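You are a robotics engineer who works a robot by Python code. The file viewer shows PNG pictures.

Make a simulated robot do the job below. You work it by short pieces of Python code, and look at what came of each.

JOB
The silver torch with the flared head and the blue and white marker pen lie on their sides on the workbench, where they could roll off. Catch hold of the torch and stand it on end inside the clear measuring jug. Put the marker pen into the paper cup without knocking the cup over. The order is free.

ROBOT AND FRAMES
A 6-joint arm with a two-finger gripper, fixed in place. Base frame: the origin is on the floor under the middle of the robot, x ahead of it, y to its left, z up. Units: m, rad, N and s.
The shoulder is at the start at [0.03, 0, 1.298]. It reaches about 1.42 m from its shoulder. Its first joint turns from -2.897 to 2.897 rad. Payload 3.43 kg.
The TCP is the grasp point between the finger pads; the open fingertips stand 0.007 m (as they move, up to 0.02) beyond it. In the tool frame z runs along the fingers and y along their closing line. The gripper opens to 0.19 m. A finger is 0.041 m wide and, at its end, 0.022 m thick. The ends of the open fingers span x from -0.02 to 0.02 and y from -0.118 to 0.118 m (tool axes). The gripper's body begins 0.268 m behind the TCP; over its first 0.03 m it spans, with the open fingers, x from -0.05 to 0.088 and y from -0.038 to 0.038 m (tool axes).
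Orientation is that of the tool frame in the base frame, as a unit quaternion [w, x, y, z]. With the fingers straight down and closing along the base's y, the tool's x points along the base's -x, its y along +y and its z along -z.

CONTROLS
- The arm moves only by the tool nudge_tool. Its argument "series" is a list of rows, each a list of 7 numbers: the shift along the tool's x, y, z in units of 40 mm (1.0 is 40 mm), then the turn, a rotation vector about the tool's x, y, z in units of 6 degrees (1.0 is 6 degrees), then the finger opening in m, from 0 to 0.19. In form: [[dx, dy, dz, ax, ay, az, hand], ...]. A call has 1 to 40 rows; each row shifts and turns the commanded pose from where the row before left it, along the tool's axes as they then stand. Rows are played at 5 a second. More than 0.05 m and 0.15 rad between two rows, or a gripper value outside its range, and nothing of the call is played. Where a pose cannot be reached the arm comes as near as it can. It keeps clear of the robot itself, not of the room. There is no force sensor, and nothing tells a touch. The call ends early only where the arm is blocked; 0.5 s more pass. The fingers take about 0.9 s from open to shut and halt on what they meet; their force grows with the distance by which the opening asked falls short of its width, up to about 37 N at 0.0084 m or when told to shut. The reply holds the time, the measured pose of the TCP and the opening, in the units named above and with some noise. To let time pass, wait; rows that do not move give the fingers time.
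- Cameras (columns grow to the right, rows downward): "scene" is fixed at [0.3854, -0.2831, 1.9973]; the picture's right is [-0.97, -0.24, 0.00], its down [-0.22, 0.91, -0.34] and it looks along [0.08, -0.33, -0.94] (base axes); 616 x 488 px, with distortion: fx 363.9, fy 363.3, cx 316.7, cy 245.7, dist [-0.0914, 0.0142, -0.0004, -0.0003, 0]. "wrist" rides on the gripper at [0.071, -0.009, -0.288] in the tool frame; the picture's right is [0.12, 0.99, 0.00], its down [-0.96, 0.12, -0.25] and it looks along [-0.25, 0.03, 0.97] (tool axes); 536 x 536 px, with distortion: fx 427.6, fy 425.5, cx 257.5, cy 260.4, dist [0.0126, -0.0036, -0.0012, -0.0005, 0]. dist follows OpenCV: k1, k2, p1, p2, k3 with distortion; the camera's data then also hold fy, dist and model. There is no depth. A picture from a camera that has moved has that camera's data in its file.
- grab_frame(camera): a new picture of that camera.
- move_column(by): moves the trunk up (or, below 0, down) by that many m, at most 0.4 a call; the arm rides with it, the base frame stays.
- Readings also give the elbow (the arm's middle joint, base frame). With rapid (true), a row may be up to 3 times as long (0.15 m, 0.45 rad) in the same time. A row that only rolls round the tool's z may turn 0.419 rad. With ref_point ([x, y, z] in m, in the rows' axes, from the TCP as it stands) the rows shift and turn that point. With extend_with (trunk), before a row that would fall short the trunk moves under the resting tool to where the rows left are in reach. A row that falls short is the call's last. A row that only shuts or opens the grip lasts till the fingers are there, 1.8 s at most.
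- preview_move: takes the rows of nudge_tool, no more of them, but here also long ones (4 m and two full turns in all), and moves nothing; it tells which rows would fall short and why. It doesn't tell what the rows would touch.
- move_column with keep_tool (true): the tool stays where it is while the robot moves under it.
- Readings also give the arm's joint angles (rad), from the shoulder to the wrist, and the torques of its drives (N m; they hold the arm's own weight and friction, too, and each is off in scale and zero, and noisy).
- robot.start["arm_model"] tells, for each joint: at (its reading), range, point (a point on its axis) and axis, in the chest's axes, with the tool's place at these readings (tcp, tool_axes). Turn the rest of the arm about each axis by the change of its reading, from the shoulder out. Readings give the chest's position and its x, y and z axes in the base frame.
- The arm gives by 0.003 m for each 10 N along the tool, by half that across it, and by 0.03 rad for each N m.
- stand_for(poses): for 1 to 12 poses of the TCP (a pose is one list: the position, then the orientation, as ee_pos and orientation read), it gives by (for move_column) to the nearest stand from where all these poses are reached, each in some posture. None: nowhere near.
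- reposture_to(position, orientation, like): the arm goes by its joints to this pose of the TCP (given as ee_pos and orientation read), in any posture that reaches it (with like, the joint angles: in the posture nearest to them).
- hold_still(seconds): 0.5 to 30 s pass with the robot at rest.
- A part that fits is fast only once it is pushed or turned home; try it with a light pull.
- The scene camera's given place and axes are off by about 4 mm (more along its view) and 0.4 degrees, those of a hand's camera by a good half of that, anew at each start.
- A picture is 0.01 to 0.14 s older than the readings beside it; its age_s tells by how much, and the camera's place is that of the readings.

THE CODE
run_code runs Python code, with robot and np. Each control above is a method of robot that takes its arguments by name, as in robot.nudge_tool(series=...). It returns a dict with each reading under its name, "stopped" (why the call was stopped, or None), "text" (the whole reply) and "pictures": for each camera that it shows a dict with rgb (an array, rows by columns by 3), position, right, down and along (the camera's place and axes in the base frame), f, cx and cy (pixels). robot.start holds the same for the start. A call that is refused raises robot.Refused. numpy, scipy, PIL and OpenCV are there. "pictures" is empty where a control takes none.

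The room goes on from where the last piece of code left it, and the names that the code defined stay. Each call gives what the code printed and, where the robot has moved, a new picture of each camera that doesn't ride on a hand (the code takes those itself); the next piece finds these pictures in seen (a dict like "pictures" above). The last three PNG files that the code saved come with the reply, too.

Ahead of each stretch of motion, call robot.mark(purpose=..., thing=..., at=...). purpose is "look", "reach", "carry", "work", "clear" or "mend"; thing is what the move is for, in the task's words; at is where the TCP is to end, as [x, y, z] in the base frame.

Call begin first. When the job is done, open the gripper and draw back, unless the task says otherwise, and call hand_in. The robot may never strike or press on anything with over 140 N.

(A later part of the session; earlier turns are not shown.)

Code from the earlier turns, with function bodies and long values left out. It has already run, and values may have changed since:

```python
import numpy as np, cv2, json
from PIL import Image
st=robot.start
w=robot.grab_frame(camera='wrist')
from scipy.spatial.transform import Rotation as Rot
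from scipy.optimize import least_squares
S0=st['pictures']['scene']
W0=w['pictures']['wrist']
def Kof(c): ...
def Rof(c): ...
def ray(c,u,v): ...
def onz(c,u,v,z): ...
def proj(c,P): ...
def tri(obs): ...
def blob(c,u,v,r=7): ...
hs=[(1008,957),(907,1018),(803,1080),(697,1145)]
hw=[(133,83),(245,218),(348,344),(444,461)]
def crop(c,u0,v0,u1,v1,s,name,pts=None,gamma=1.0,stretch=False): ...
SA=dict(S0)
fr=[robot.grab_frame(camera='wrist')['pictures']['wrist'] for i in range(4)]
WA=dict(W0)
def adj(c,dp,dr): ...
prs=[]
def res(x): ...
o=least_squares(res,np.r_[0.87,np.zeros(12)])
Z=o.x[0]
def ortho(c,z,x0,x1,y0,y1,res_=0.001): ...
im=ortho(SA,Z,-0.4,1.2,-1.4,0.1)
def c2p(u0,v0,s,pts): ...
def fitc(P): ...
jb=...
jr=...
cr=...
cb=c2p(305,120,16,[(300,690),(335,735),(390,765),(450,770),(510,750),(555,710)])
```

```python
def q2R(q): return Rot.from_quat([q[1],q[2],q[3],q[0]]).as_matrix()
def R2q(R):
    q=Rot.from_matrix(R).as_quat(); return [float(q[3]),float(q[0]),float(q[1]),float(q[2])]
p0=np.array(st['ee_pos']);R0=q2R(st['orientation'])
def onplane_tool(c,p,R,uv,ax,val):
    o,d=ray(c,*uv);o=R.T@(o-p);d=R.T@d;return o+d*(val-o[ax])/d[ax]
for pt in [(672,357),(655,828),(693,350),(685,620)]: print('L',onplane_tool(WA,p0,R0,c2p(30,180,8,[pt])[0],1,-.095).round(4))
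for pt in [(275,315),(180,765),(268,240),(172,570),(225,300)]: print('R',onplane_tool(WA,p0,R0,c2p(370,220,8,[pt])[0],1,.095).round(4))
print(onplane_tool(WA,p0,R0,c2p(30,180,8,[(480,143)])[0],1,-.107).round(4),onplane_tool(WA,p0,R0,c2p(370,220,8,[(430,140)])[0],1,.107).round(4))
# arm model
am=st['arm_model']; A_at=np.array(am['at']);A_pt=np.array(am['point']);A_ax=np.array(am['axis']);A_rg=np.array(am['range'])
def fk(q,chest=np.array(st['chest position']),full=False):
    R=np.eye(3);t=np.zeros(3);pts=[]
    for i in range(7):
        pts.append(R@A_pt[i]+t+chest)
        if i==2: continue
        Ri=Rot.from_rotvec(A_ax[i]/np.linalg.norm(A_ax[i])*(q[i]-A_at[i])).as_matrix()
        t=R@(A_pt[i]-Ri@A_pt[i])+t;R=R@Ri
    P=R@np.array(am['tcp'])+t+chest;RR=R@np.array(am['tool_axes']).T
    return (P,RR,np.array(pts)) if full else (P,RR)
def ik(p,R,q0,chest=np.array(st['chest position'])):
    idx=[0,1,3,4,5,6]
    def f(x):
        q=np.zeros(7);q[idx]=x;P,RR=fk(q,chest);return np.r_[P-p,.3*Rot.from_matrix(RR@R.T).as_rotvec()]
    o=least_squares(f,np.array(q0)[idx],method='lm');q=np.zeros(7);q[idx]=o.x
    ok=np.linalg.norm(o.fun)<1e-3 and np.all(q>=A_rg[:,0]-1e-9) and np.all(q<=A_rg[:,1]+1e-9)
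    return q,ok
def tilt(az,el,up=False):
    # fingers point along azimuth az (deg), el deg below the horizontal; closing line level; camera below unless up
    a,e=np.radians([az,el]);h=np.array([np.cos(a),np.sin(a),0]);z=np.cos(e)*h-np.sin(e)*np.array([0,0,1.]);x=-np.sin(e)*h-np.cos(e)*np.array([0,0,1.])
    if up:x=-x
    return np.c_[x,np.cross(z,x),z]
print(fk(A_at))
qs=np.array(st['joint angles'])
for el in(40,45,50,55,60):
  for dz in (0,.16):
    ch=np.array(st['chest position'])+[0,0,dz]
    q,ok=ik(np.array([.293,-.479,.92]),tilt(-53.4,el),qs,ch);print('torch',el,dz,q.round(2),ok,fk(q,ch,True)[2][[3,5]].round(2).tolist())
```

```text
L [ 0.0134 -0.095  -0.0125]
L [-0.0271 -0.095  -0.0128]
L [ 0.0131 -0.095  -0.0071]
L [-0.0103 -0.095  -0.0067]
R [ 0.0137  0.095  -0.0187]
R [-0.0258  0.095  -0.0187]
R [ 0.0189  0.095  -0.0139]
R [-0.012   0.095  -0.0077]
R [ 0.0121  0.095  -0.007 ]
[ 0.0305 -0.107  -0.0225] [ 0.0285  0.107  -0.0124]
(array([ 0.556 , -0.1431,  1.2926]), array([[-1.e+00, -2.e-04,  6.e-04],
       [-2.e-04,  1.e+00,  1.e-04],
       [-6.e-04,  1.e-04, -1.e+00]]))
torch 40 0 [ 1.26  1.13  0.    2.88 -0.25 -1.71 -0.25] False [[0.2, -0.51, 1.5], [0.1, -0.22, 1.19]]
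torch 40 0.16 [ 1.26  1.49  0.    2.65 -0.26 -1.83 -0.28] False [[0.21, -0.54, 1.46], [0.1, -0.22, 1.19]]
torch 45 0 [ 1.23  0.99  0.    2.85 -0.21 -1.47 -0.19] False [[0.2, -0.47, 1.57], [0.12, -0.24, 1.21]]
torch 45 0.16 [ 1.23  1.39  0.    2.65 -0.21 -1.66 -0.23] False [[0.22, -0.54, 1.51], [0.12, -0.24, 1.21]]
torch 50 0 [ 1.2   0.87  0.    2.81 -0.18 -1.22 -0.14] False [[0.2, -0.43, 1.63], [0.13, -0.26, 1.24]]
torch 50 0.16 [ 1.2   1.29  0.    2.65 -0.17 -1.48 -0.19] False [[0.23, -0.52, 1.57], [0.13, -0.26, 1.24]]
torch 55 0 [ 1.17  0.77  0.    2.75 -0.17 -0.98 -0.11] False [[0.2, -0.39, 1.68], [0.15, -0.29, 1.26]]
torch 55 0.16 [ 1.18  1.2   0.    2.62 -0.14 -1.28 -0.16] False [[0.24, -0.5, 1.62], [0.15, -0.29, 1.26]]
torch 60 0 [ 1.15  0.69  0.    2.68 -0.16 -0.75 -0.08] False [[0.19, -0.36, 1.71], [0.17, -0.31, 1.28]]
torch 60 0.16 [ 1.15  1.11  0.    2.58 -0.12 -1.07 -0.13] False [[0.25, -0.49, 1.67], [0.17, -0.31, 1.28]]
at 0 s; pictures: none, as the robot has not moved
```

```python
ch0=np.array(st['chest position'])
rng=np.random.default_rng(0)
def iks(p,R,ch):
    out=[]
    az=-np.arctan2(p[1],p[0])
    for j5 in(-2.4,-1.2,0,1.2,2.4):
      for j6 in(-1,1):
        q,ok=ik(np.array(p),R,[az,.5,0,2,j5,j6,-j5],ch)
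        q=(q+np.pi)%(2*np.pi)-np.pi
        P,RR=fk(q,ch)
        if np.linalg.norm(P-p)<1e-3 and np.abs(RR-R).max()<.01 and q[3]>0 and abs(q[0]-az)<1.5 and not any(np.abs(q-o).max()<.01 for o in out): out.append(q)
    return [(q.round(2).tolist(),bool(np.all(q>=A_rg[:,0]-1e-9) and np.all(q<=A_rg[:,1]+1e-9))) for q in out]
for dz in(0,-.15,-.25):
    ch=ch0+[0,0,dz];print('== dz',dz)
    for el in(60,65,70): print(' torch',el,iks([.293,-.479,.92],tilt(-53.4,el),ch))
    for az in(20,45): print(' jug',az,iks([.66,-.585,1.05],tilt(az,25,True),ch))
    print(' marker',iks([.26,-.742,.92],tilt(51,60,True),ch))
    for az in(-65,-90): print(' cup',az,iks([.505,-.99,1.03],tilt(az,30),ch))
```

```text
== dz 0
 torch 60 [([1.15, 0.69, 0.0, 2.68, 2.98, 0.75, 3.07], False), ([1.15, 0.69, 0.0, 2.68, -0.16, -0.75, -0.08], False)]
 torch 65 [([1.13, 0.64, 0.0, 2.61, 2.98, 0.54, 3.1], False), ([1.13, 0.64, 0.0, 2.61, -0.16, -0.54, -0.04], False)]
 torch 70 [([1.12, 0.61, 0.0, 2.54, 2.96, 0.35, 3.14], False), ([1.12, 0.61, 0.0, 2.54, -0.18, -0.35, -0.0], True)]
 jug 20 [([1.2, 1.0, 0.0, 1.6, -1.79, -1.19, -2.55], True), ([1.2, 1.0, 0.0, 1.6, 1.35, 1.19, 0.6], True)]
 jug 45 [([1.17, 1.23, 0.0, 0.97, -2.14, -1.59, -2.3], True), ([1.17, 1.23, 0.0, 0.97, 1.0, 1.59, 0.84], True)]
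 marker [([1.46, 1.13, 0.0, 1.07, -2.77, -1.34, -2.51], True), ([1.46, 1.13, 0.0, 1.07, 0.37, 1.34, 0.63], True)]
 cup -65 [([1.12, 0.95, 0.0, 1.68, -3.12, 0.54, 3.13], False), ([1.12, 0.95, 0.0, 1.68, 0.03, -0.54, -0.02], True)]
 cup -90 [([0.93, 1.01, 0.0, 1.52, -2.06, 0.63, 2.52], True), ([0.93, 1.01, 0.0, 1.52, 1.08, -0.63, -0.62], True)]
== dz -0.15
 torch 60 [([1.15, 0.27, 0.0, 2.63, 2.75, 0.29, -2.95], False), ([1.15, 0.27, 0.0, 2.63, -0.4, -0.29, 0.19], False)]
 torch 65 [([1.13, 0.26, 0.0, 2.55, 2.39, 0.12, -2.58], True), ([1.13, 0.26, 0.0, 2.55, -0.75, -0.12, 0.56], True)]
 torch 70 [([1.12, 0.26, 0.0, 2.46, -2.41, -0.09, 2.23], True), ([1.12, 0.26, 0.0, 2.46, 0.73, 0.09, -0.91], True)]
 jug 20 [([1.2, 0.8, 0.0, 1.59, -1.86, -1.24, -2.34], True), ([1.2, 0.8, 0.0, 1.59, 1.28, 1.24, 0.8], True)]
 jug 45 [([1.17, 1.07, 0.0, 0.97, -2.13, -1.68, -2.16], True), ([1.17, 1.07, 0.0, 0.97, 1.01, 1.68, 0.98], True)]
 marker [([1.46, 0.99, 0.0, 1.02, -2.78, -1.52, -2.44], True), ([1.46, 0.99, 0.0, 1.02, 0.36, 1.52, 0.7], True)]
 cup -65 [([1.12, 0.75, 0.0, 1.67, -3.1, 0.33, 3.11], False), ([1.12, 0.75, 0.0, 1.67, 0.04, -0.33, -0.03], True)]
 cup -90 [([0.93, 0.82, 0.0, 1.51, -1.79, 0.56, 2.19], True), ([0.93, 0.82, 0.0, 1.51, 1.35, -0.56, -0.95], True)]
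== dz -0.25
 torch 60 [([1.15, 0.04, 0.0, 2.52, -2.11, -0.13, 1.92], True), ([1.15, 0.04, 0.0, 2.52, 1.03, 0.13, -1.22], True)]
 torch 65 [([1.13, 0.06, 0.0, 2.44, -2.76, -0.23, 2.59], True), ([1.13, 0.06, 0.0, 2.44, 0.38, 0.23, -0.55], True)]
 torch 70 [([1.12, 0.09, 0.0, 2.36, -2.96, -0.36, 2.8], False), ([1.12, 0.09, 0.0, 2.36, 0.18, 0.36, -0.34], True)]
 jug 20 [([1.2, 0.7, 0.0, 1.54, -1.91, -1.29, -2.18], True), ([1.2, 0.7, 0.0, 1.54, 1.23, 1.29, 0.96], True)]
 jug 45 [([1.17, 1.0, 0.0, 0.89, -2.11, -1.76, -2.03], True), ([1.17, 1.0, 0.0, 0.89, 1.03, 1.76, 1.11], True)]
 marker [([1.46, 0.93, 0.0, 0.92, -2.78, -1.67, -2.38], True), ([1.46, 0.93, 0.0, 0.92, 0.36, 1.67, 0.76], True)]
 cup -65 [([1.12, 0.64, 0.0, 1.62, -3.06, 0.17, 3.07], False), ([1.12, 0.64, 0.0, 1.62, 0.08, -0.17, -0.08], True)]
 cup -90 [([0.93, 0.72, 0.0, 1.46, -1.54, 0.55, 1.89], True), ([0.93, 0.72, 0.0, 1.46, 1.6, -0.55, -1.25], True)]
at 0 s; pictures: none, as the robot has not moved
```

```python
from scipy.spatial.transform import Slerp
from scipy.interpolate import CubicSpline, PchipInterpolator
cmd={'p':np.array([0.5564,-0.1434,1.2912]),'R':q2R(st['orientation']),'g':0.19}
last=st
def smooth(n):
    t=np.arange(1,n+1)/n; return t*t*(3-2*t)
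def seg(p1,R1,g1=None,n=None,v=0.04,w=0.12,start=None):
    p,R,g=start if start else (cmd['p'],cmd['R'],cmd['g'])
    g1=g if g1 is None else g1; p1=np.array(p1,float)
    rv=Rot.from_matrix(R.T@R1).as_rotvec()
    if n is None: n=max(2,int(np.ceil(1.5*max(np.linalg.norm(p1-p)/v,np.linalg.norm(rv)/w))))
    return [(p+(p1-p)*s,R@Rot.from_rotvec(rv*s).as_matrix(),g+(g1-g)*s) for s in smooth(n)]
def rows_of(path):
    p,R=cmd['p'],cmd['R'];rows=[]
    for p1,R1,g in path:
        rows.append([*(R.T@(p1-p)/.04),*(Rot.from_matrix(R.T@R1).as_rotvec()/np.radians(6)),g]);p,R=p1,R1
    return [[float(x) for x in r] for r in rows]
def report(r):
    global last; last=r
    e=np.array(r['ee_pos'])-cmd['p'];a=Rot.from_matrix(q2R(r['orientation'])@cmd['R'].T).as_rotvec()
    print('stopped',r['stopped'],'t',r['time_s'],'pos',r['ee_pos'],'err',e.round(4),'rot err deg',np.degrees(a).round(2),'grip',r['gripper_width'])
    print('  q',r['joint angles'],'tau',r['joint torques'],'chest',r['chest position'])
def play(path):
    r=robot.nudge_tool(series=rows_of(path))
    cmd['p'],cmd['R'],cmd['g']=path[-1]; report(r); return r
def sim(path,dz=0,every=1):
    q=np.array(last['joint angles']);ch=np.array(last['chest position'])+[0,0,dz]
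    for i,(p,R,g) in enumerate(path):
        q1,ok=ik(p,R,q,ch)
        if i%every==0 or not ok or i==len(path)-1: print(i,p.round(3),q1.round(2),ok,'dq',np.abs(q1-q).max().round(2))
        q=q1
def shot(cam,n=3):
    fr=[robot.grab_frame(camera=cam)['pictures'][cam] for i in range(n+1)][1:]
    c=dict(fr[-1]);c['rgb']=np.mean([f['rgb'] for f in fr],0).round().astype(np.uint8)
    for k in('position','right','down','along'): c[k]=np.mean([f[k] for f in fr],0)
    return c
Rt=tilt(-53.4,65); Gt=np.array([.293,-.479,.922])
pre=Gt-0.10*Rt[:,2]
path=seg(pre+[0,0,.25],Rt,0.06)
sim(path)
print(robot.preview_move(series=rows_of(path))['text'])
```

```text
0 [ 0.553 -0.147  1.291] [ 0.27  0.16  0.    1.86 -0.    1.11 -0.26] True dq 0.01
1 [ 0.544 -0.156  1.29 ] [ 0.29  0.14  0.    1.89 -0.    1.09 -0.25] True dq 0.03
2 [ 0.53  -0.171  1.289] [ 0.33  0.11  0.    1.93 -0.01  1.06 -0.24] True dq 0.04
3 [ 0.511 -0.191  1.287] [ 0.37  0.08  0.    1.98 -0.01  1.01 -0.22] True dq 0.05
4 [ 0.489 -0.213  1.285] [ 0.42  0.04  0.    2.04 -0.02  0.96 -0.2 ] True dq 0.06
5 [ 0.465 -0.239  1.282] [ 0.49 -0.01  0.    2.1  -0.02  0.91 -0.19] True dq 0.07
6 [ 0.439 -0.266  1.28 ] [ 0.56 -0.04  0.    2.15 -0.02  0.85 -0.18] True dq 0.08
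7 [ 0.412 -0.294  1.277] [ 0.65 -0.08  0.    2.2  -0.02  0.79 -0.18] True dq 0.08
8 [ 0.385 -0.322  1.274] [ 0.74 -0.11  0.    2.25 -0.    0.74 -0.19] True dq 0.09
9 [ 0.359 -0.35   1.272] [ 0.83 -0.13  0.    2.28  0.02  0.68 -0.21] True dq 0.09
10 [ 0.335 -0.375  1.269] [ 0.92 -0.14  0.    2.31  0.05  0.63 -0.24] True dq 0.09
11 [ 0.313 -0.398  1.267] [ 1.   -0.14  0.    2.34  0.09  0.58 -0.28] True dq 0.08
12 [ 0.294 -0.417  1.265] [ 1.06 -0.14  0.    2.35  0.13  0.54 -0.32] True dq 0.07
13 [ 0.28  -0.432  1.264] [ 1.12 -0.14  0.    2.36  0.17  0.51 -0.35] True dq 0.05
14 [ 0.271 -0.442  1.263] [ 1.15 -0.14  0.    2.37  0.19  0.5  -0.38] True dq 0.03
15 [ 0.268 -0.445  1.263] [ 1.16 -0.14  0.    2.37  0.2   0.49 -0.39] True dq 0.01
would fall short: row 12, 13, 14 (row 12: the arm would meet the robot's body; short by 0.026 m and 0.07 rad; another posture of the arm reaches the last pose; with extend_with the robot looks for a place from which the rows are in reach)
at 0 s; pictures: scene
```

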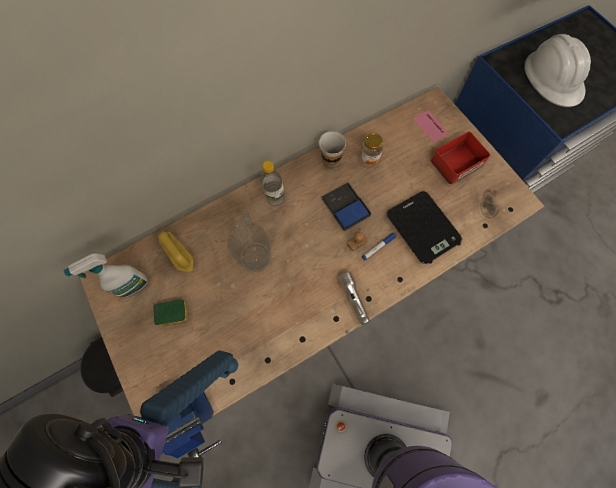

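```python
def pv(path):
    return robot.preview_move(series=rows_of(path))['text']
for dz in(.25,.15):
  for el in(65,70,75):
    for back,up in((0,0),(.06,0),(0,.10)):
        R=tilt(-53.4,el);P=Gt-back*R[:,2]+[0,0,dz+up]
        q,ok=ik(P,R,[1.13,0,0,2.4,.3,.4,-.4])
        print(dz,el,back,up,q.round(2),ok,pv(seg(P,R,.06))[:170])
```

```text
0.25 65 0 0 [ 1.13  0.06  0.    2.44  0.37  0.24 -0.55] True every row is in reach
0.25 65 0.06 0 [ 1.15 -0.06  0.    2.4   0.24  0.39 -0.42] True every row is in reach
0.25 65 0 0.1 [ 1.13 -0.08  0.    2.29  0.17  0.51 -0.34] True every row is in reach
0.25 70 0 0 [ 1.12  0.09  0.    2.35  0.18  0.36 -0.34] True every row is in reach
0.25 70 0.06 0 [ 1.13 -0.02  0.    2.31  0.14  0.51 -0.3 ] True every row is in reach
0.25 70 0 0.1 [ 1.12 -0.03  0.    2.21  0.11  0.63 -0.26] True every row is in reach
0.25 75 0 0 [ 1.1   0.12  0.    2.27  0.09  0.49 -0.25] True every row is in reach
0.25 75 0.06 0 [ 1.11  0.03  0.    2.22  0.08  0.64 -0.23] True every row is in reach
0.25 75 0 0.1 [ 1.1   0.02  0.    2.12  0.06  0.74 -0.21] True every row is in reach
0.15 65 0 0 [ 1.13  0.25  0.    2.54 -0.78 -0.12  0.6 ] True every row is in reach
0.15 65 0.06 0 [ 1.15  0.11  0.    2.54  0.93  0.11 -1.12] True every row is in reach
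0.15 65 0 0.1 [ 1.13  0.06  0.    2.44  0.37  0.24 -0.55] True every row is in reach
0.15 70 0 0 [ 1.12  0.26  0.    2.46  0.7   0.1  -0.87] True every row is in reach
0.15 70 0.06 0 [ 1.13  0.13  0.    2.45  0.29  0.23 -0.47] True every row is in reach
0.15 70 0 0.1 [ 1.12  0.09  0.    2.35  0.18  0.36 -0.34] True every row is in reach
0.15 75 0 0 [ 1.1   0.28  0.    2.38  0.19  0.23 -0.35] True every row is in reach
0.15 75 0.06 0 [ 1.11  0.16  0.    2.35  0.12  0.37 -0.29] True every row is in reach
0.15 75 0 0.1 [ 1.1   0.12  0.    2.27  0.09  0.49 -0.25] True every row is in reach
at 0 s; pictures: scene
```

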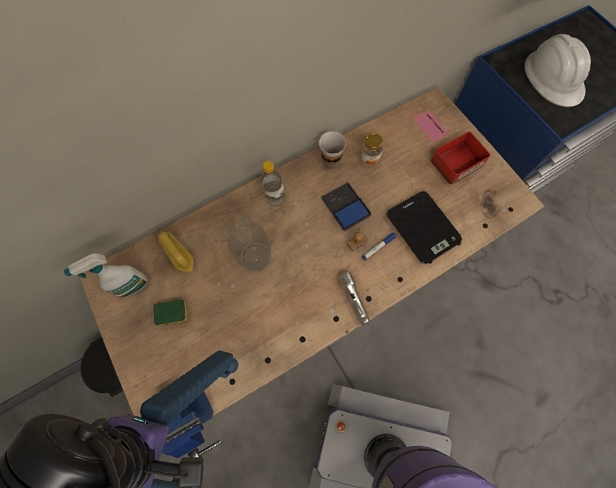

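```python
pre=Gt-0.02*Rt[:,2]+[0,0,.055]
path=seg(pre+[0,0,.25],Rt,0.06)
t=pv(path);print(t)
if t.startswith('every row'):
    robot.mark(purpose='reach',thing='silver torch',at=Gt.tolist())
    play(path)
    W1=shot('wrist');S1=shot('scene');r1=last
    Image.fromarray(W1['rgb']).resize((1340,1340),Image.BICUBIC).save('w.png')
```

```text
every row is in reach
stopped None t 4.8 pos [0.2871, -0.4724, 1.2458] err [-0.0009 -0.0002  0.0007] rot err deg [-0.2  -0.11  0.16] grip 0.0596
  q [1.143, -0.063, 0.0, 2.346, 0.213, 0.44, -0.387] tau [-1.52, -9.51, 1.27, -20.29, 0.48, -0.52, 0.04] chest [0.0009, 0.0004, 1.2958]
at 5 s; pictures: scene, w.png
```

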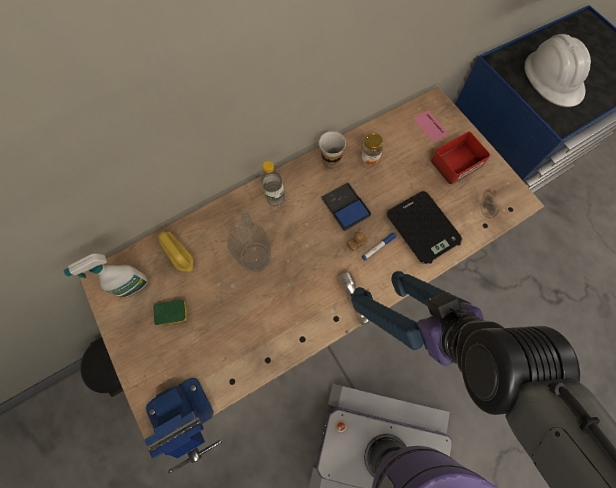

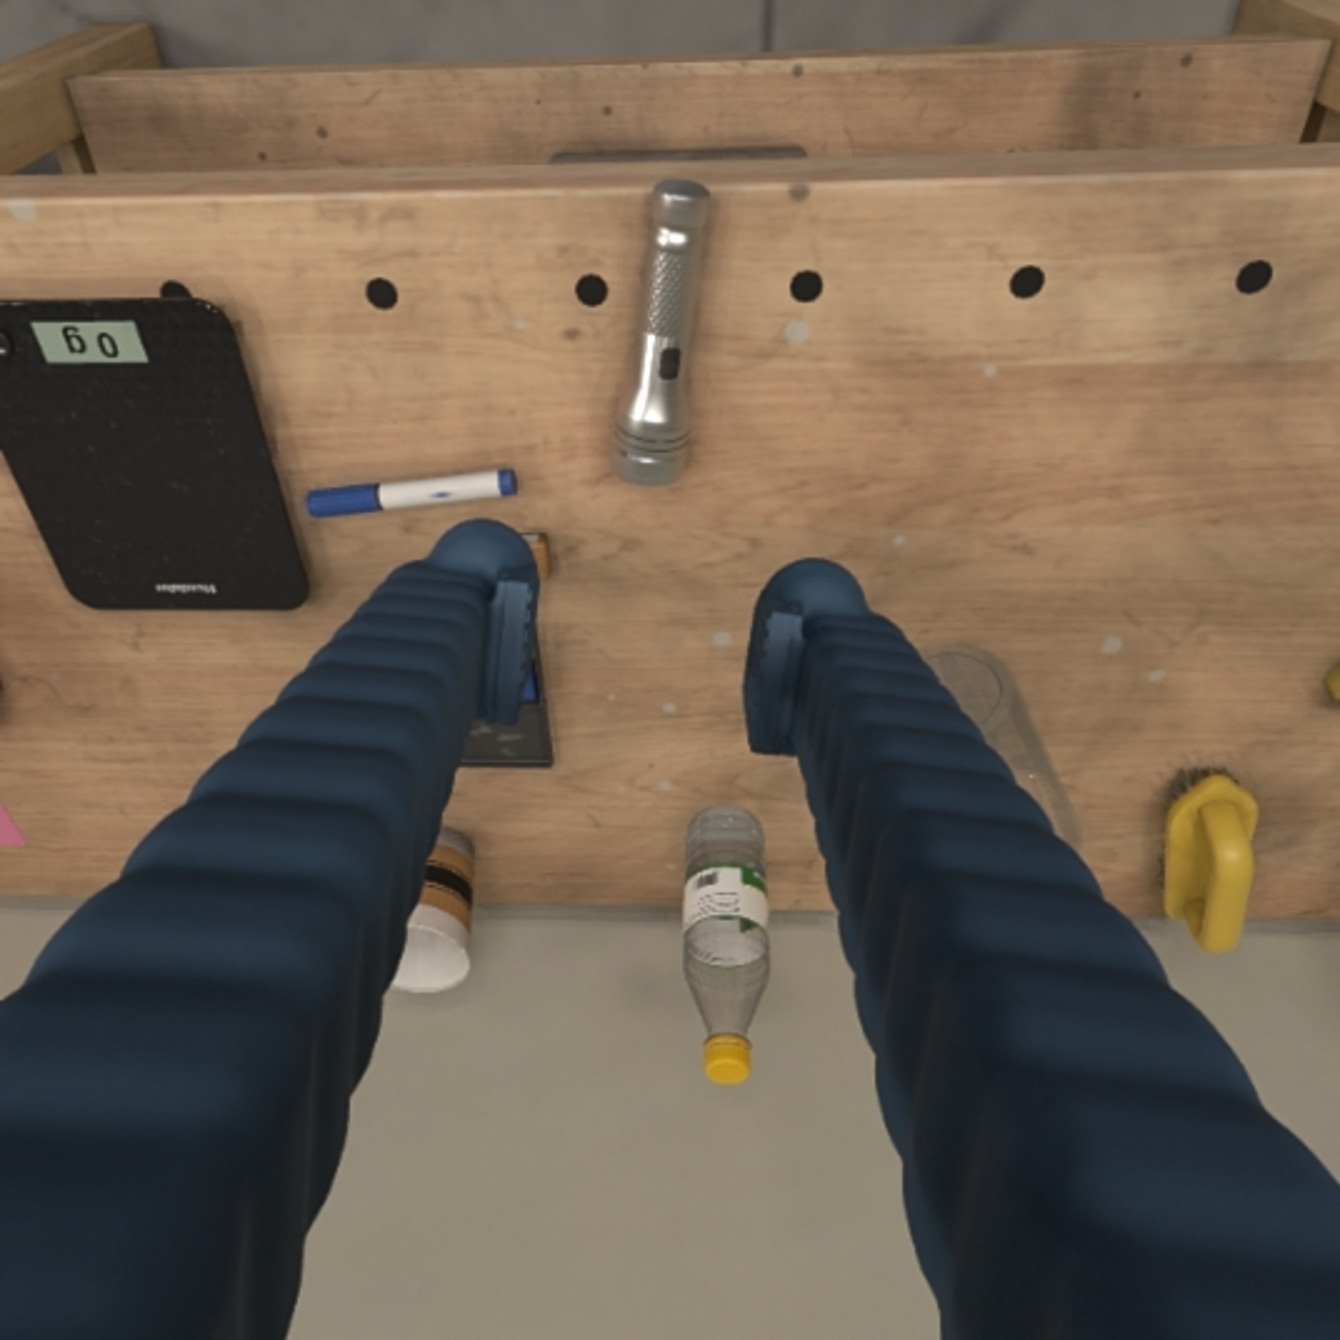

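```python
def findf(c,xy,z,dark=True,r=.02):
    xy=np.array(xy,float)
    for it in range(3):
        rr=r if it==0 else (.016 if dark else .012)
        im=ortho(c,z,xy[0]-rr,xy[0]+rr+1e-6,xy[1]-rr-1e-6,xy[1]+rr,.0005).astype(float)
        g=-im.mean(2) if dark else im[...,2]-.5*im[...,0]
        g=cv2.GaussianBlur(g,(0,0),1.5)
        bg=np.percentile(g,40);mx=g.max();wt=np.clip((g-bg)/(mx-bg)-.35,0,.3)
        n,lab=cv2.connectedComponents((wt>0).astype(np.uint8));wt=wt*(lab==lab.ravel()[g.argmax()])
        yy,xx=np.mgrid[:g.shape[0],:g.shape[1]]
        xy=np.array([xy[0]-rr+.0005*(wt*xx).sum()/wt.sum(),xy[1]+rr-.0005*(wt*yy).sum()/wt.sum()])
    return proj(c,[*xy,z])[0],xy
F={'ha':(.617,-.205),'hb':(.534,-.289),'hc':(.451,-.371),'hd':(.368,-.454),'he':(.284,-.537),'hf':(.2,-.62),
   's1':(.383,-.476),'s2':(.512,-.661),'s3':(.702,-.478),'s4':(.746,-.471),'s5':(.534,-.524),'s6':(.531,-.733)}
views={'S':SA,'W0':WA,'W1':W1}
vis={'S':list(F),'W0':['ha','hb','hc','hd','s1','s5'],'W1':[k for k in F if k!='ha']}
OBS=[]
for v in views:
    for k in vis[v]:
        uv,xy=findf(views[v],F[k],Z,k[0]=='h',.02 if k[0]=='h' else .015);OBS.append((v,k,uv));print(v,k,xy.round(4))
def wadj(c,m,e=np.zeros(6)):
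    Rc=Rof(c).T;return adj(c,Rc@m[:3]+e[:3],Rc@m[3:]+e[3:])
def BA():
    ws=[v for v in views if v!='S'];ks=list(F)
    def un(x):
        C={'S':adj(views['S'],x[1:4],x[4:7])}
        for i,v in enumerate(ws): C[v]=wadj(views[v],x[7:13],x[13+6*i:19+6*i])
        return C,dict(zip(ks,x[13+6*len(ws):].reshape(-1,2)))
    def f(x):
        C,P=un(x);r=[(proj(C[v],[*P[k],x[0]])[0]-uv)/(.25 if k[0]=='h' else .5) for v,k,uv in OBS]
        return np.r_[np.ravel(r),x[1:4]/.004,x[4:7]/.005,x[7:10]/.0022,x[10:13]/.003,x[13:13+6*len(ws)]/np.tile([.0005]*3+[.0012]*3,len(ws))]
    o=least_squares(f,np.r_[Z,np.zeros(12+6*len(ws)),np.ravel([F[k] for k in ks])],loss='soft_l1',x_scale=.003)
    C,P=un(o.x);sd=np.sqrt(np.diag(np.linalg.inv(o.jac.T@o.jac)))
    print('Z',o.x[0].round(4),'+-',sd[0].round(4),'scene',o.x[1:7].round(4),'mount',o.x[7:13].round(4),'rms',np.sqrt((o.fun[:2*len(OBS)]**2).mean()).round(2),'max',np.abs(o.fun).max().round(1))
    return o.x,C,P
X,C,PF=BA();print({k:v.round(4) for k,v in PF.items()})
crop(W1,225,60,305,205,9,'a.png');crop(W1,110,175,230,235,10,'b.png')
```

```text
S ha [ 0.6177 -0.206 ]
S hb [ 0.5347 -0.2889]
S hc [ 0.4515 -0.3714]
S hd [ 0.3681 -0.4541]
S he [ 0.2848 -0.537 ]
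S hf [ 0.201  -0.6202]
S s1 [ 0.3836 -0.4746]
S s2 [ 0.5113 -0.6603]
S s3 [ 0.7021 -0.477 ]
S s4 [ 0.747  -0.4705]
S s5 [ 0.5334 -0.5235]
S s6 [ 0.5304 -0.7334]
W0 ha [ 0.6158 -0.1933]
W0 hb [ 0.5329 -0.2763]
W0 hc [ 0.4498 -0.3593]
W0 hd [ 0.3669 -0.4422]
W0 s1 [ 0.3824 -0.4626]
W0 s5 [ 0.5321 -0.5106]
W1 hb [ 0.5219 -0.2785]
W1 hc [ 0.4395 -0.3609]
W1 hd [ 0.3569 -0.4434]
W1 he [ 0.2746 -0.5259]
W1 hf [ 0.1922 -0.6083]
W1 s1 [ 0.3723 -0.4637]
W1 s2 [ 0.4991 -0.6467]
W1 s3 [ 0.6881 -0.4646]
W1 s4 [ 0.7329 -0.4578]
W1 s5 [ 0.5208 -0.5112]
W1 s6 [ 0.5182 -0.7189]
Z 0.881 +- 0.0057 scene [-0.0017  0.0027  0.0055  0.0069  0.0017  0.0018] mount [ 0.0007 -0.0001  0.0022 -0.0005  0.0001  0.0016] rms 0.14 max 1.4
{'ha': array([ 0.6191, -0.1934]), 'hb': array([ 0.5342, -0.2781]), 'hc': array([ 0.4493, -0.3628]), 'hd': array([ 0.3643, -0.4473]), 'he': array([ 0.2795, -0.532 ]), 'hf': array([ 0.1947, -0.6166]), 's1': array([ 0.3801, -0.4683]), 's2': array([ 0.5103, -0.6567]), 's3': array([ 0.705 , -0.4697]), 's4': array([ 0.751 , -0.4629]), 's5': array([ 0.533 , -0.5175]), 's6': array([ 0.5299, -0.7309])}
at 5 s; pictures: a.png, b.png
```

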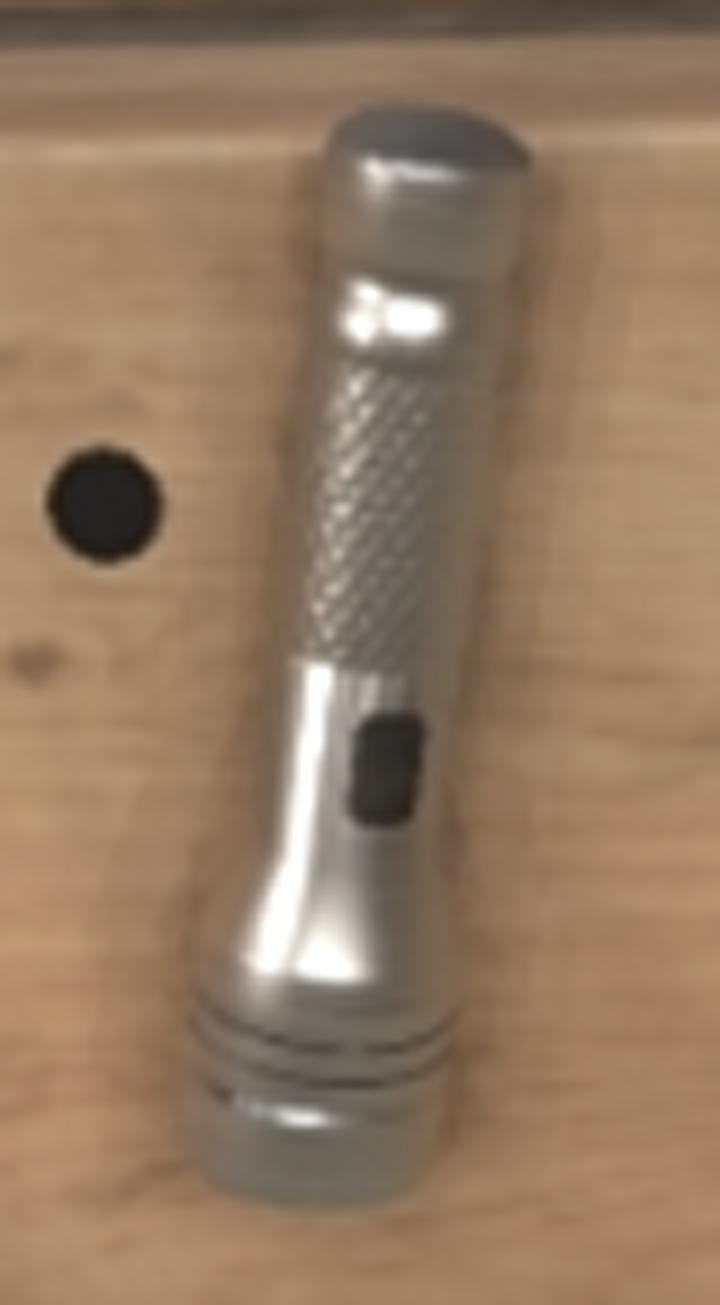

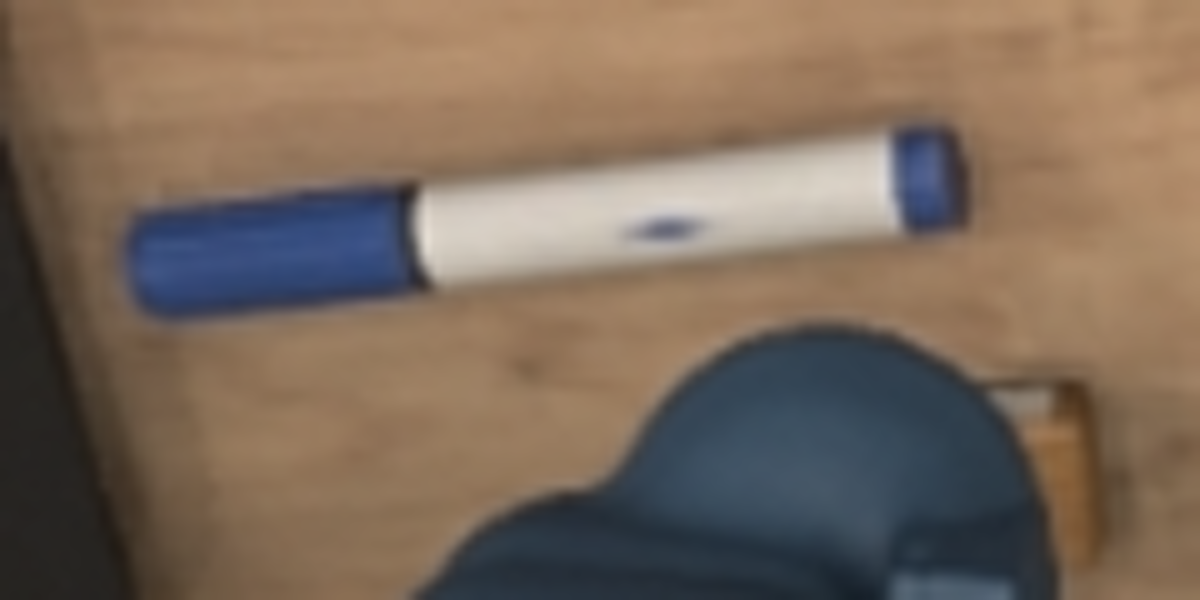

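```python
Z=X[0]
r=robot.move_column(by=-0.25); cmd['p']=cmd['p']+[0,0,-.25]; report(r)
W2=shot('wrist');r2=last
Image.fromarray(W2['rgb']).resize((1340,1340),Image.BICUBIC).save('w.png')
```

```text
stopped None t 8.4 pos [0.2854, -0.4733, 0.9969] err [-0.0026 -0.0011  0.0018] rot err deg [-0.2  -0.11  0.16] grip 0.0596
  q [1.143, -0.059, 0.0, 2.349, 0.216, 0.431, -0.391] tau [-1.68, -9.74, 1.76, -19.51, 0.57, -0.56, -0.12] chest [0.0008, -0.0002, 1.0497]
at 8 s; pictures: scene, w.png
```

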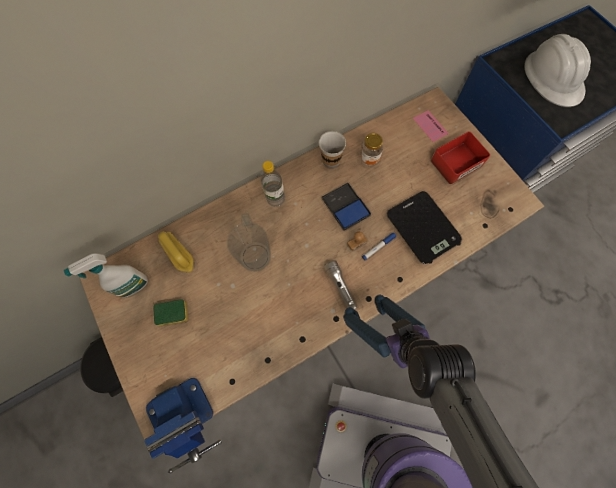

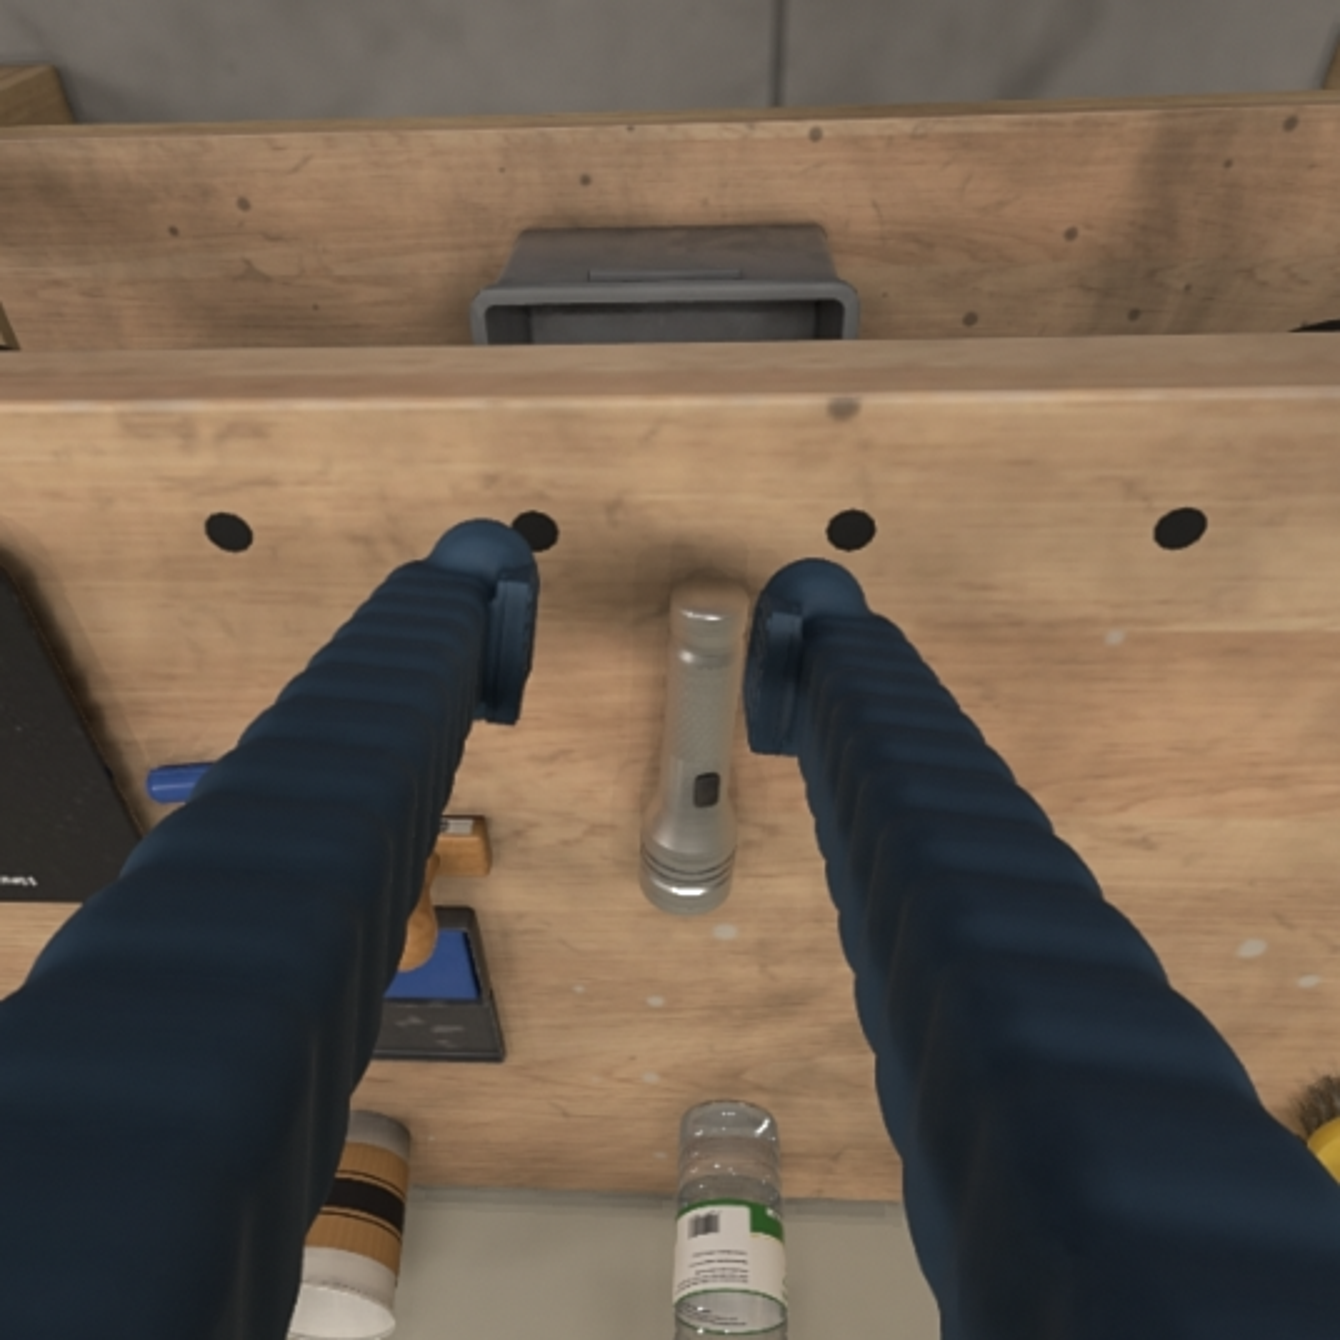

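```python
S2=shot('scene');W2b=shot('wrist')
print('wrist diff',np.abs(W2b['rgb'].astype(float)-W2['rgb'])[220:380,240:310].mean(), np.abs(W2b['rgb'].astype(float)-W2['rgb'])[100:200,240:310].mean())
d=np.abs(S2['rgb'].astype(float)-SA['rgb']).mean(2)
Image.fromarray(np.clip(d*5,0,255).astype(np.uint8)).resize((1232,976)).save('d.png')
crop(W2b,235,215,325,380,8,'a.png');crop(S2,310,220,400,330,11,'b.png')
views['W2']=W2b
F={k:tuple(v) for k,v in PF.items()}
for k in['hc','hd','hf','s2','s3','s4','s5','s6']:
    uv,xy=findf(wadj(W2b,X[7:13]),F[k],Z,k[0]=='h',.02 if k[0]=='h' else .015);OBS.append(('W2',k,uv));print(k,(xy-F[k]).round(4))
X,C,PF=BA()
```

```text
wrist diff 4.579732142857143 4.898809523809524
hc [ 0.0004 -0.0006]
hd [ 0.0006 -0.0008]
hf [ 0.0006 -0.0014]
s2 [ 0.0005 -0.0004]
s3 [-0.0004 -0.0002]
s4 [-0.0004 -0.0001]
s5 [ 0.0157 -0.0094]
s6 [ 0.0004 -0.0004]
Z 0.8822 +- 0.0029 scene [-0.0017  0.0026  0.0055  0.007   0.002   0.0016] mount [ 0.0006 -0.0007  0.0014 -0.0013  0.0001  0.0022] rms 2.15 max 18.3
at 8 s; pictures: d.png, a.png, b.png
```

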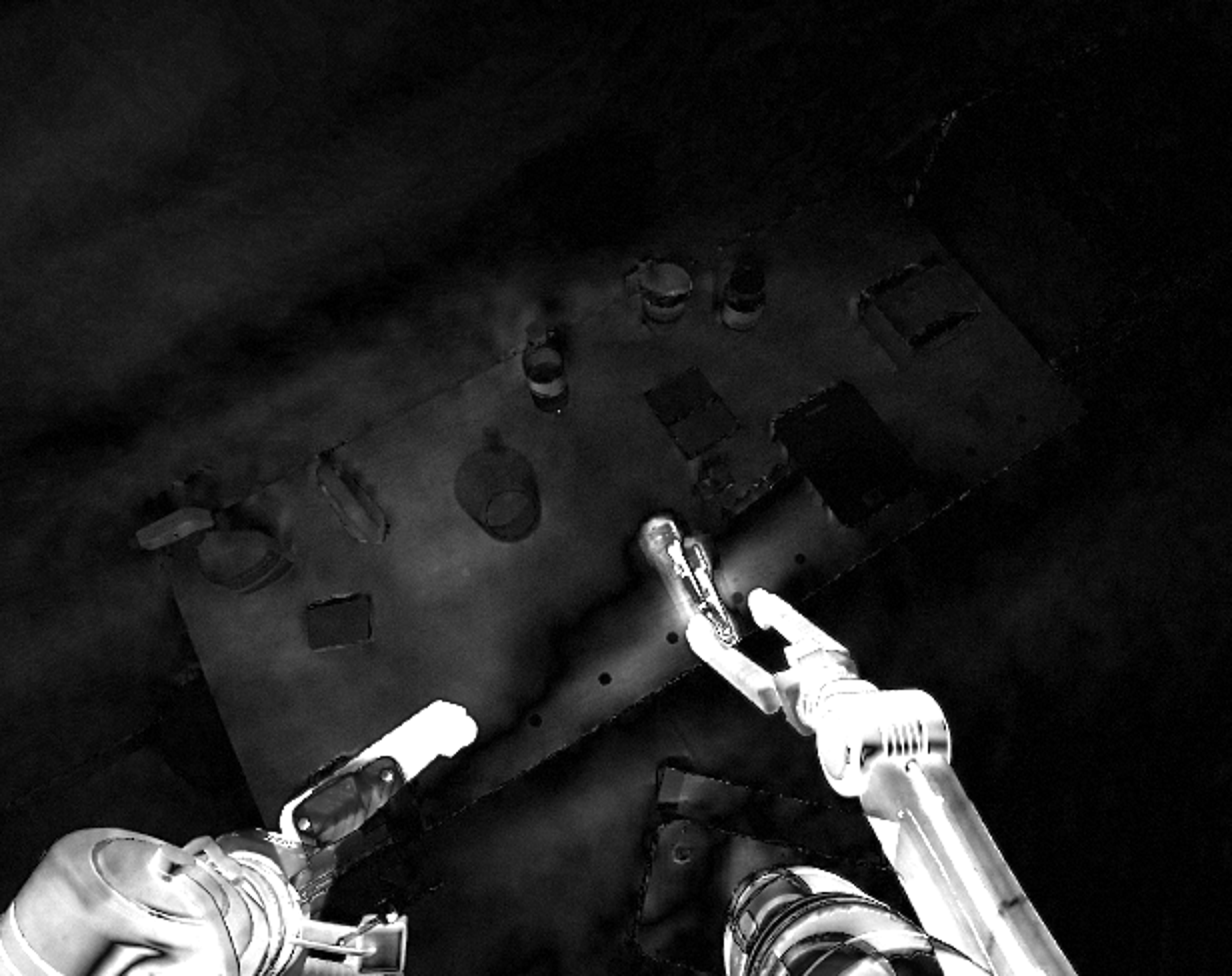

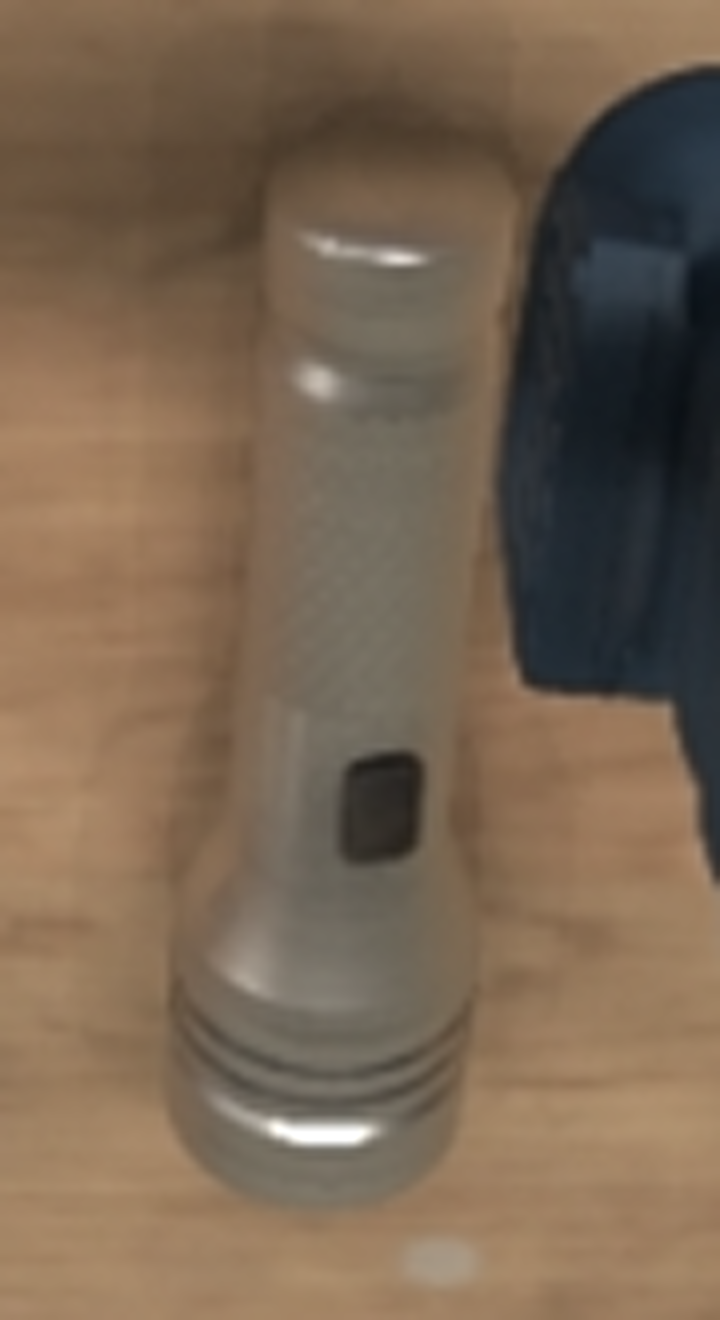

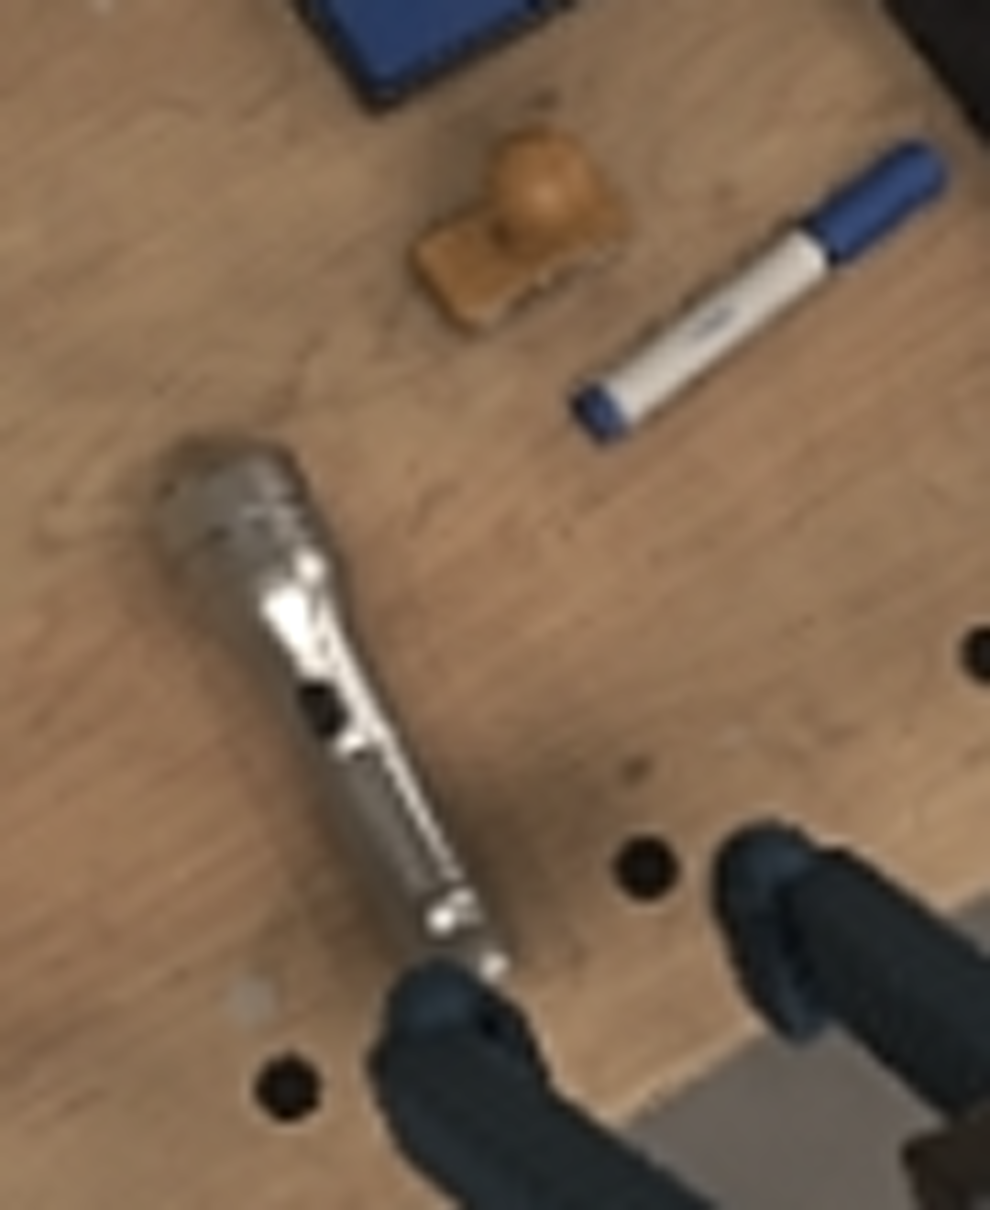

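```python
OBS=[o_ for o_ in OBS if not(o_[0]=='W2' and o_[1]=='s5')]
X,C,PF=BA();Z=X[0]
Sc=adj(S2,X[1:4],X[4:7])
def circ(c0,a,r,n=180):
    u=np.cross(a,[0.01,0.02,1.]) if abs(a[2])<.9 else np.cross(a,[1.,0,0]);u/=np.linalg.norm(u);v=np.cross(a,u);t=np.linspace(0,2*np.pi,n,endpoint=False)
    return c0+r*(np.outer(np.cos(t),u)+np.outer(np.sin(t),v))
def dline(c,uv,p,a):
    o,d=ray(c,*uv);n=np.cross(d,a);return abs((p-o)@n)/np.linalg.norm(n)
def dcirc(c,uv,c0,a,r):
    o,d=ray(c,*uv);P=circ(c0,a,r,720)-o;return np.linalg.norm(np.cross(P,d),axis=1).min()
def torch_axis(x,y,az,L,rt,rh):
    al=np.arcsin((rh-rt)/(L-.03));a=np.array([np.cos(az)*np.cos(al),np.sin(az)*np.cos(al),np.sin(al)]);return np.array([x,y,Z+rt]),a
D2=dict(cap=c2p(235,215,8,[(268,205),(266,280),(518,215),(507,300)]),body=c2p(235,215,8,[(252,480),(240,700),(490,450),(460,740)]),
        head=c2p(235,215,8,[(170,985),(166,1080),(477,985),(465,1100)]),tail=c2p(235,215,8,[(390,135),(310,155),(480,160)]),front=c2p(235,215,8,[(320,1210),(230,1185),(410,1185)]))
D1=dict(cap=c2p(225,60,9,[(325,170),(322,240),(532,180),(522,260)]),body=c2p(225,60,9,[(305,450),(285,660),(493,460),(468,660)]),
        head=c2p(225,60,9,[(190,1010),(183,1110),(462,1020),(447,1130)]),tail=c2p(225,60,9,[(420,103),(355,113),(500,125)]),front=c2p(225,60,9,[(310,1207),(235,1188),(390,1195)]))
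def tres(c,D,p,a,L,rt,rb,rh):
    return [dline(c,u,p,a)-rt for u in D['cap']]+[dline(c,u,p,a)-rb for u in D['body']]+[dline(c,u,p,a)-rh for u in D['head']]+[dcirc(c,u,p,a,rt) for u in D['tail']]+[dcirc(c,u,p+a*L,a,rh) for u in D['front']]
def f(x):
    L,rt,rb,rh=x[6:]
    return np.r_[tres(C['W2'],D2,*torch_axis(*x[:3],L,rt,rh),L,rt,rb,rh),tres(C['W1'],D1,*torch_axis(*x[3:6],L,rt,rh),L,rt,rb,rh)]*1000
o=least_squares(f,[.328,-.485,-.92,.275,-.455,-.93,.172,.015,.014,.021],x_scale=.01);print(o.x.round(4),np.degrees(o.x[2]),o.fun.round(1))
TL,Trt,Trb,Trh=o.x[6:];Tp,Ta=torch_axis(*o.x[:3],TL,Trt,Trh);print(Tp,Ta)
def twire(p,a): return np.vstack([circ(p,a,Trt,30),circ(p+a*TL,a,Trh,40),circ(p+a*(TL-.03),a,Trh,40),p+np.outer(np.linspace(0,TL,12),a)])
crop(C['W2'],235,215,325,380,7,'a.png',proj(C['W2'],twire(Tp,Ta)));crop(Sc,310,245,380,325,12,'b.png',proj(Sc,twire(Tp,Ta)))
```

```text
Z 0.882 +- 0.0029 scene [-0.0017  0.0027  0.0058  0.0068  0.0018  0.0016] mount [ 0.0006 -0.0008  0.0014 -0.0018  0.0001  0.0023] rms 0.17 max 1.5
[ 0.3307 -0.4865 -0.8568  0.2761 -0.4542 -0.9271  0.1787  0.0151  0.0144
  0.0213] -49.089327600571075 [-0.3 -0.6 -0.3 -0.4  0.3  0.1  0.3  0.8  0.6  0.5  0.2  0.6  1.8  2.9
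  1.8  1.4  1.3  1.3  0.  -0.6 -0.7 -0.5 -0.6 -1.  -0.1  0.2  1.5  1.1
  0.3  0.5  1.4  0.3  0.5  4.1  0.4  2.1]
[ 0.3306679  -0.48648351  0.8971539 ] [ 0.65431687 -0.7550798   0.04152019]
at 8 s; pictures: a.png, b.png
```

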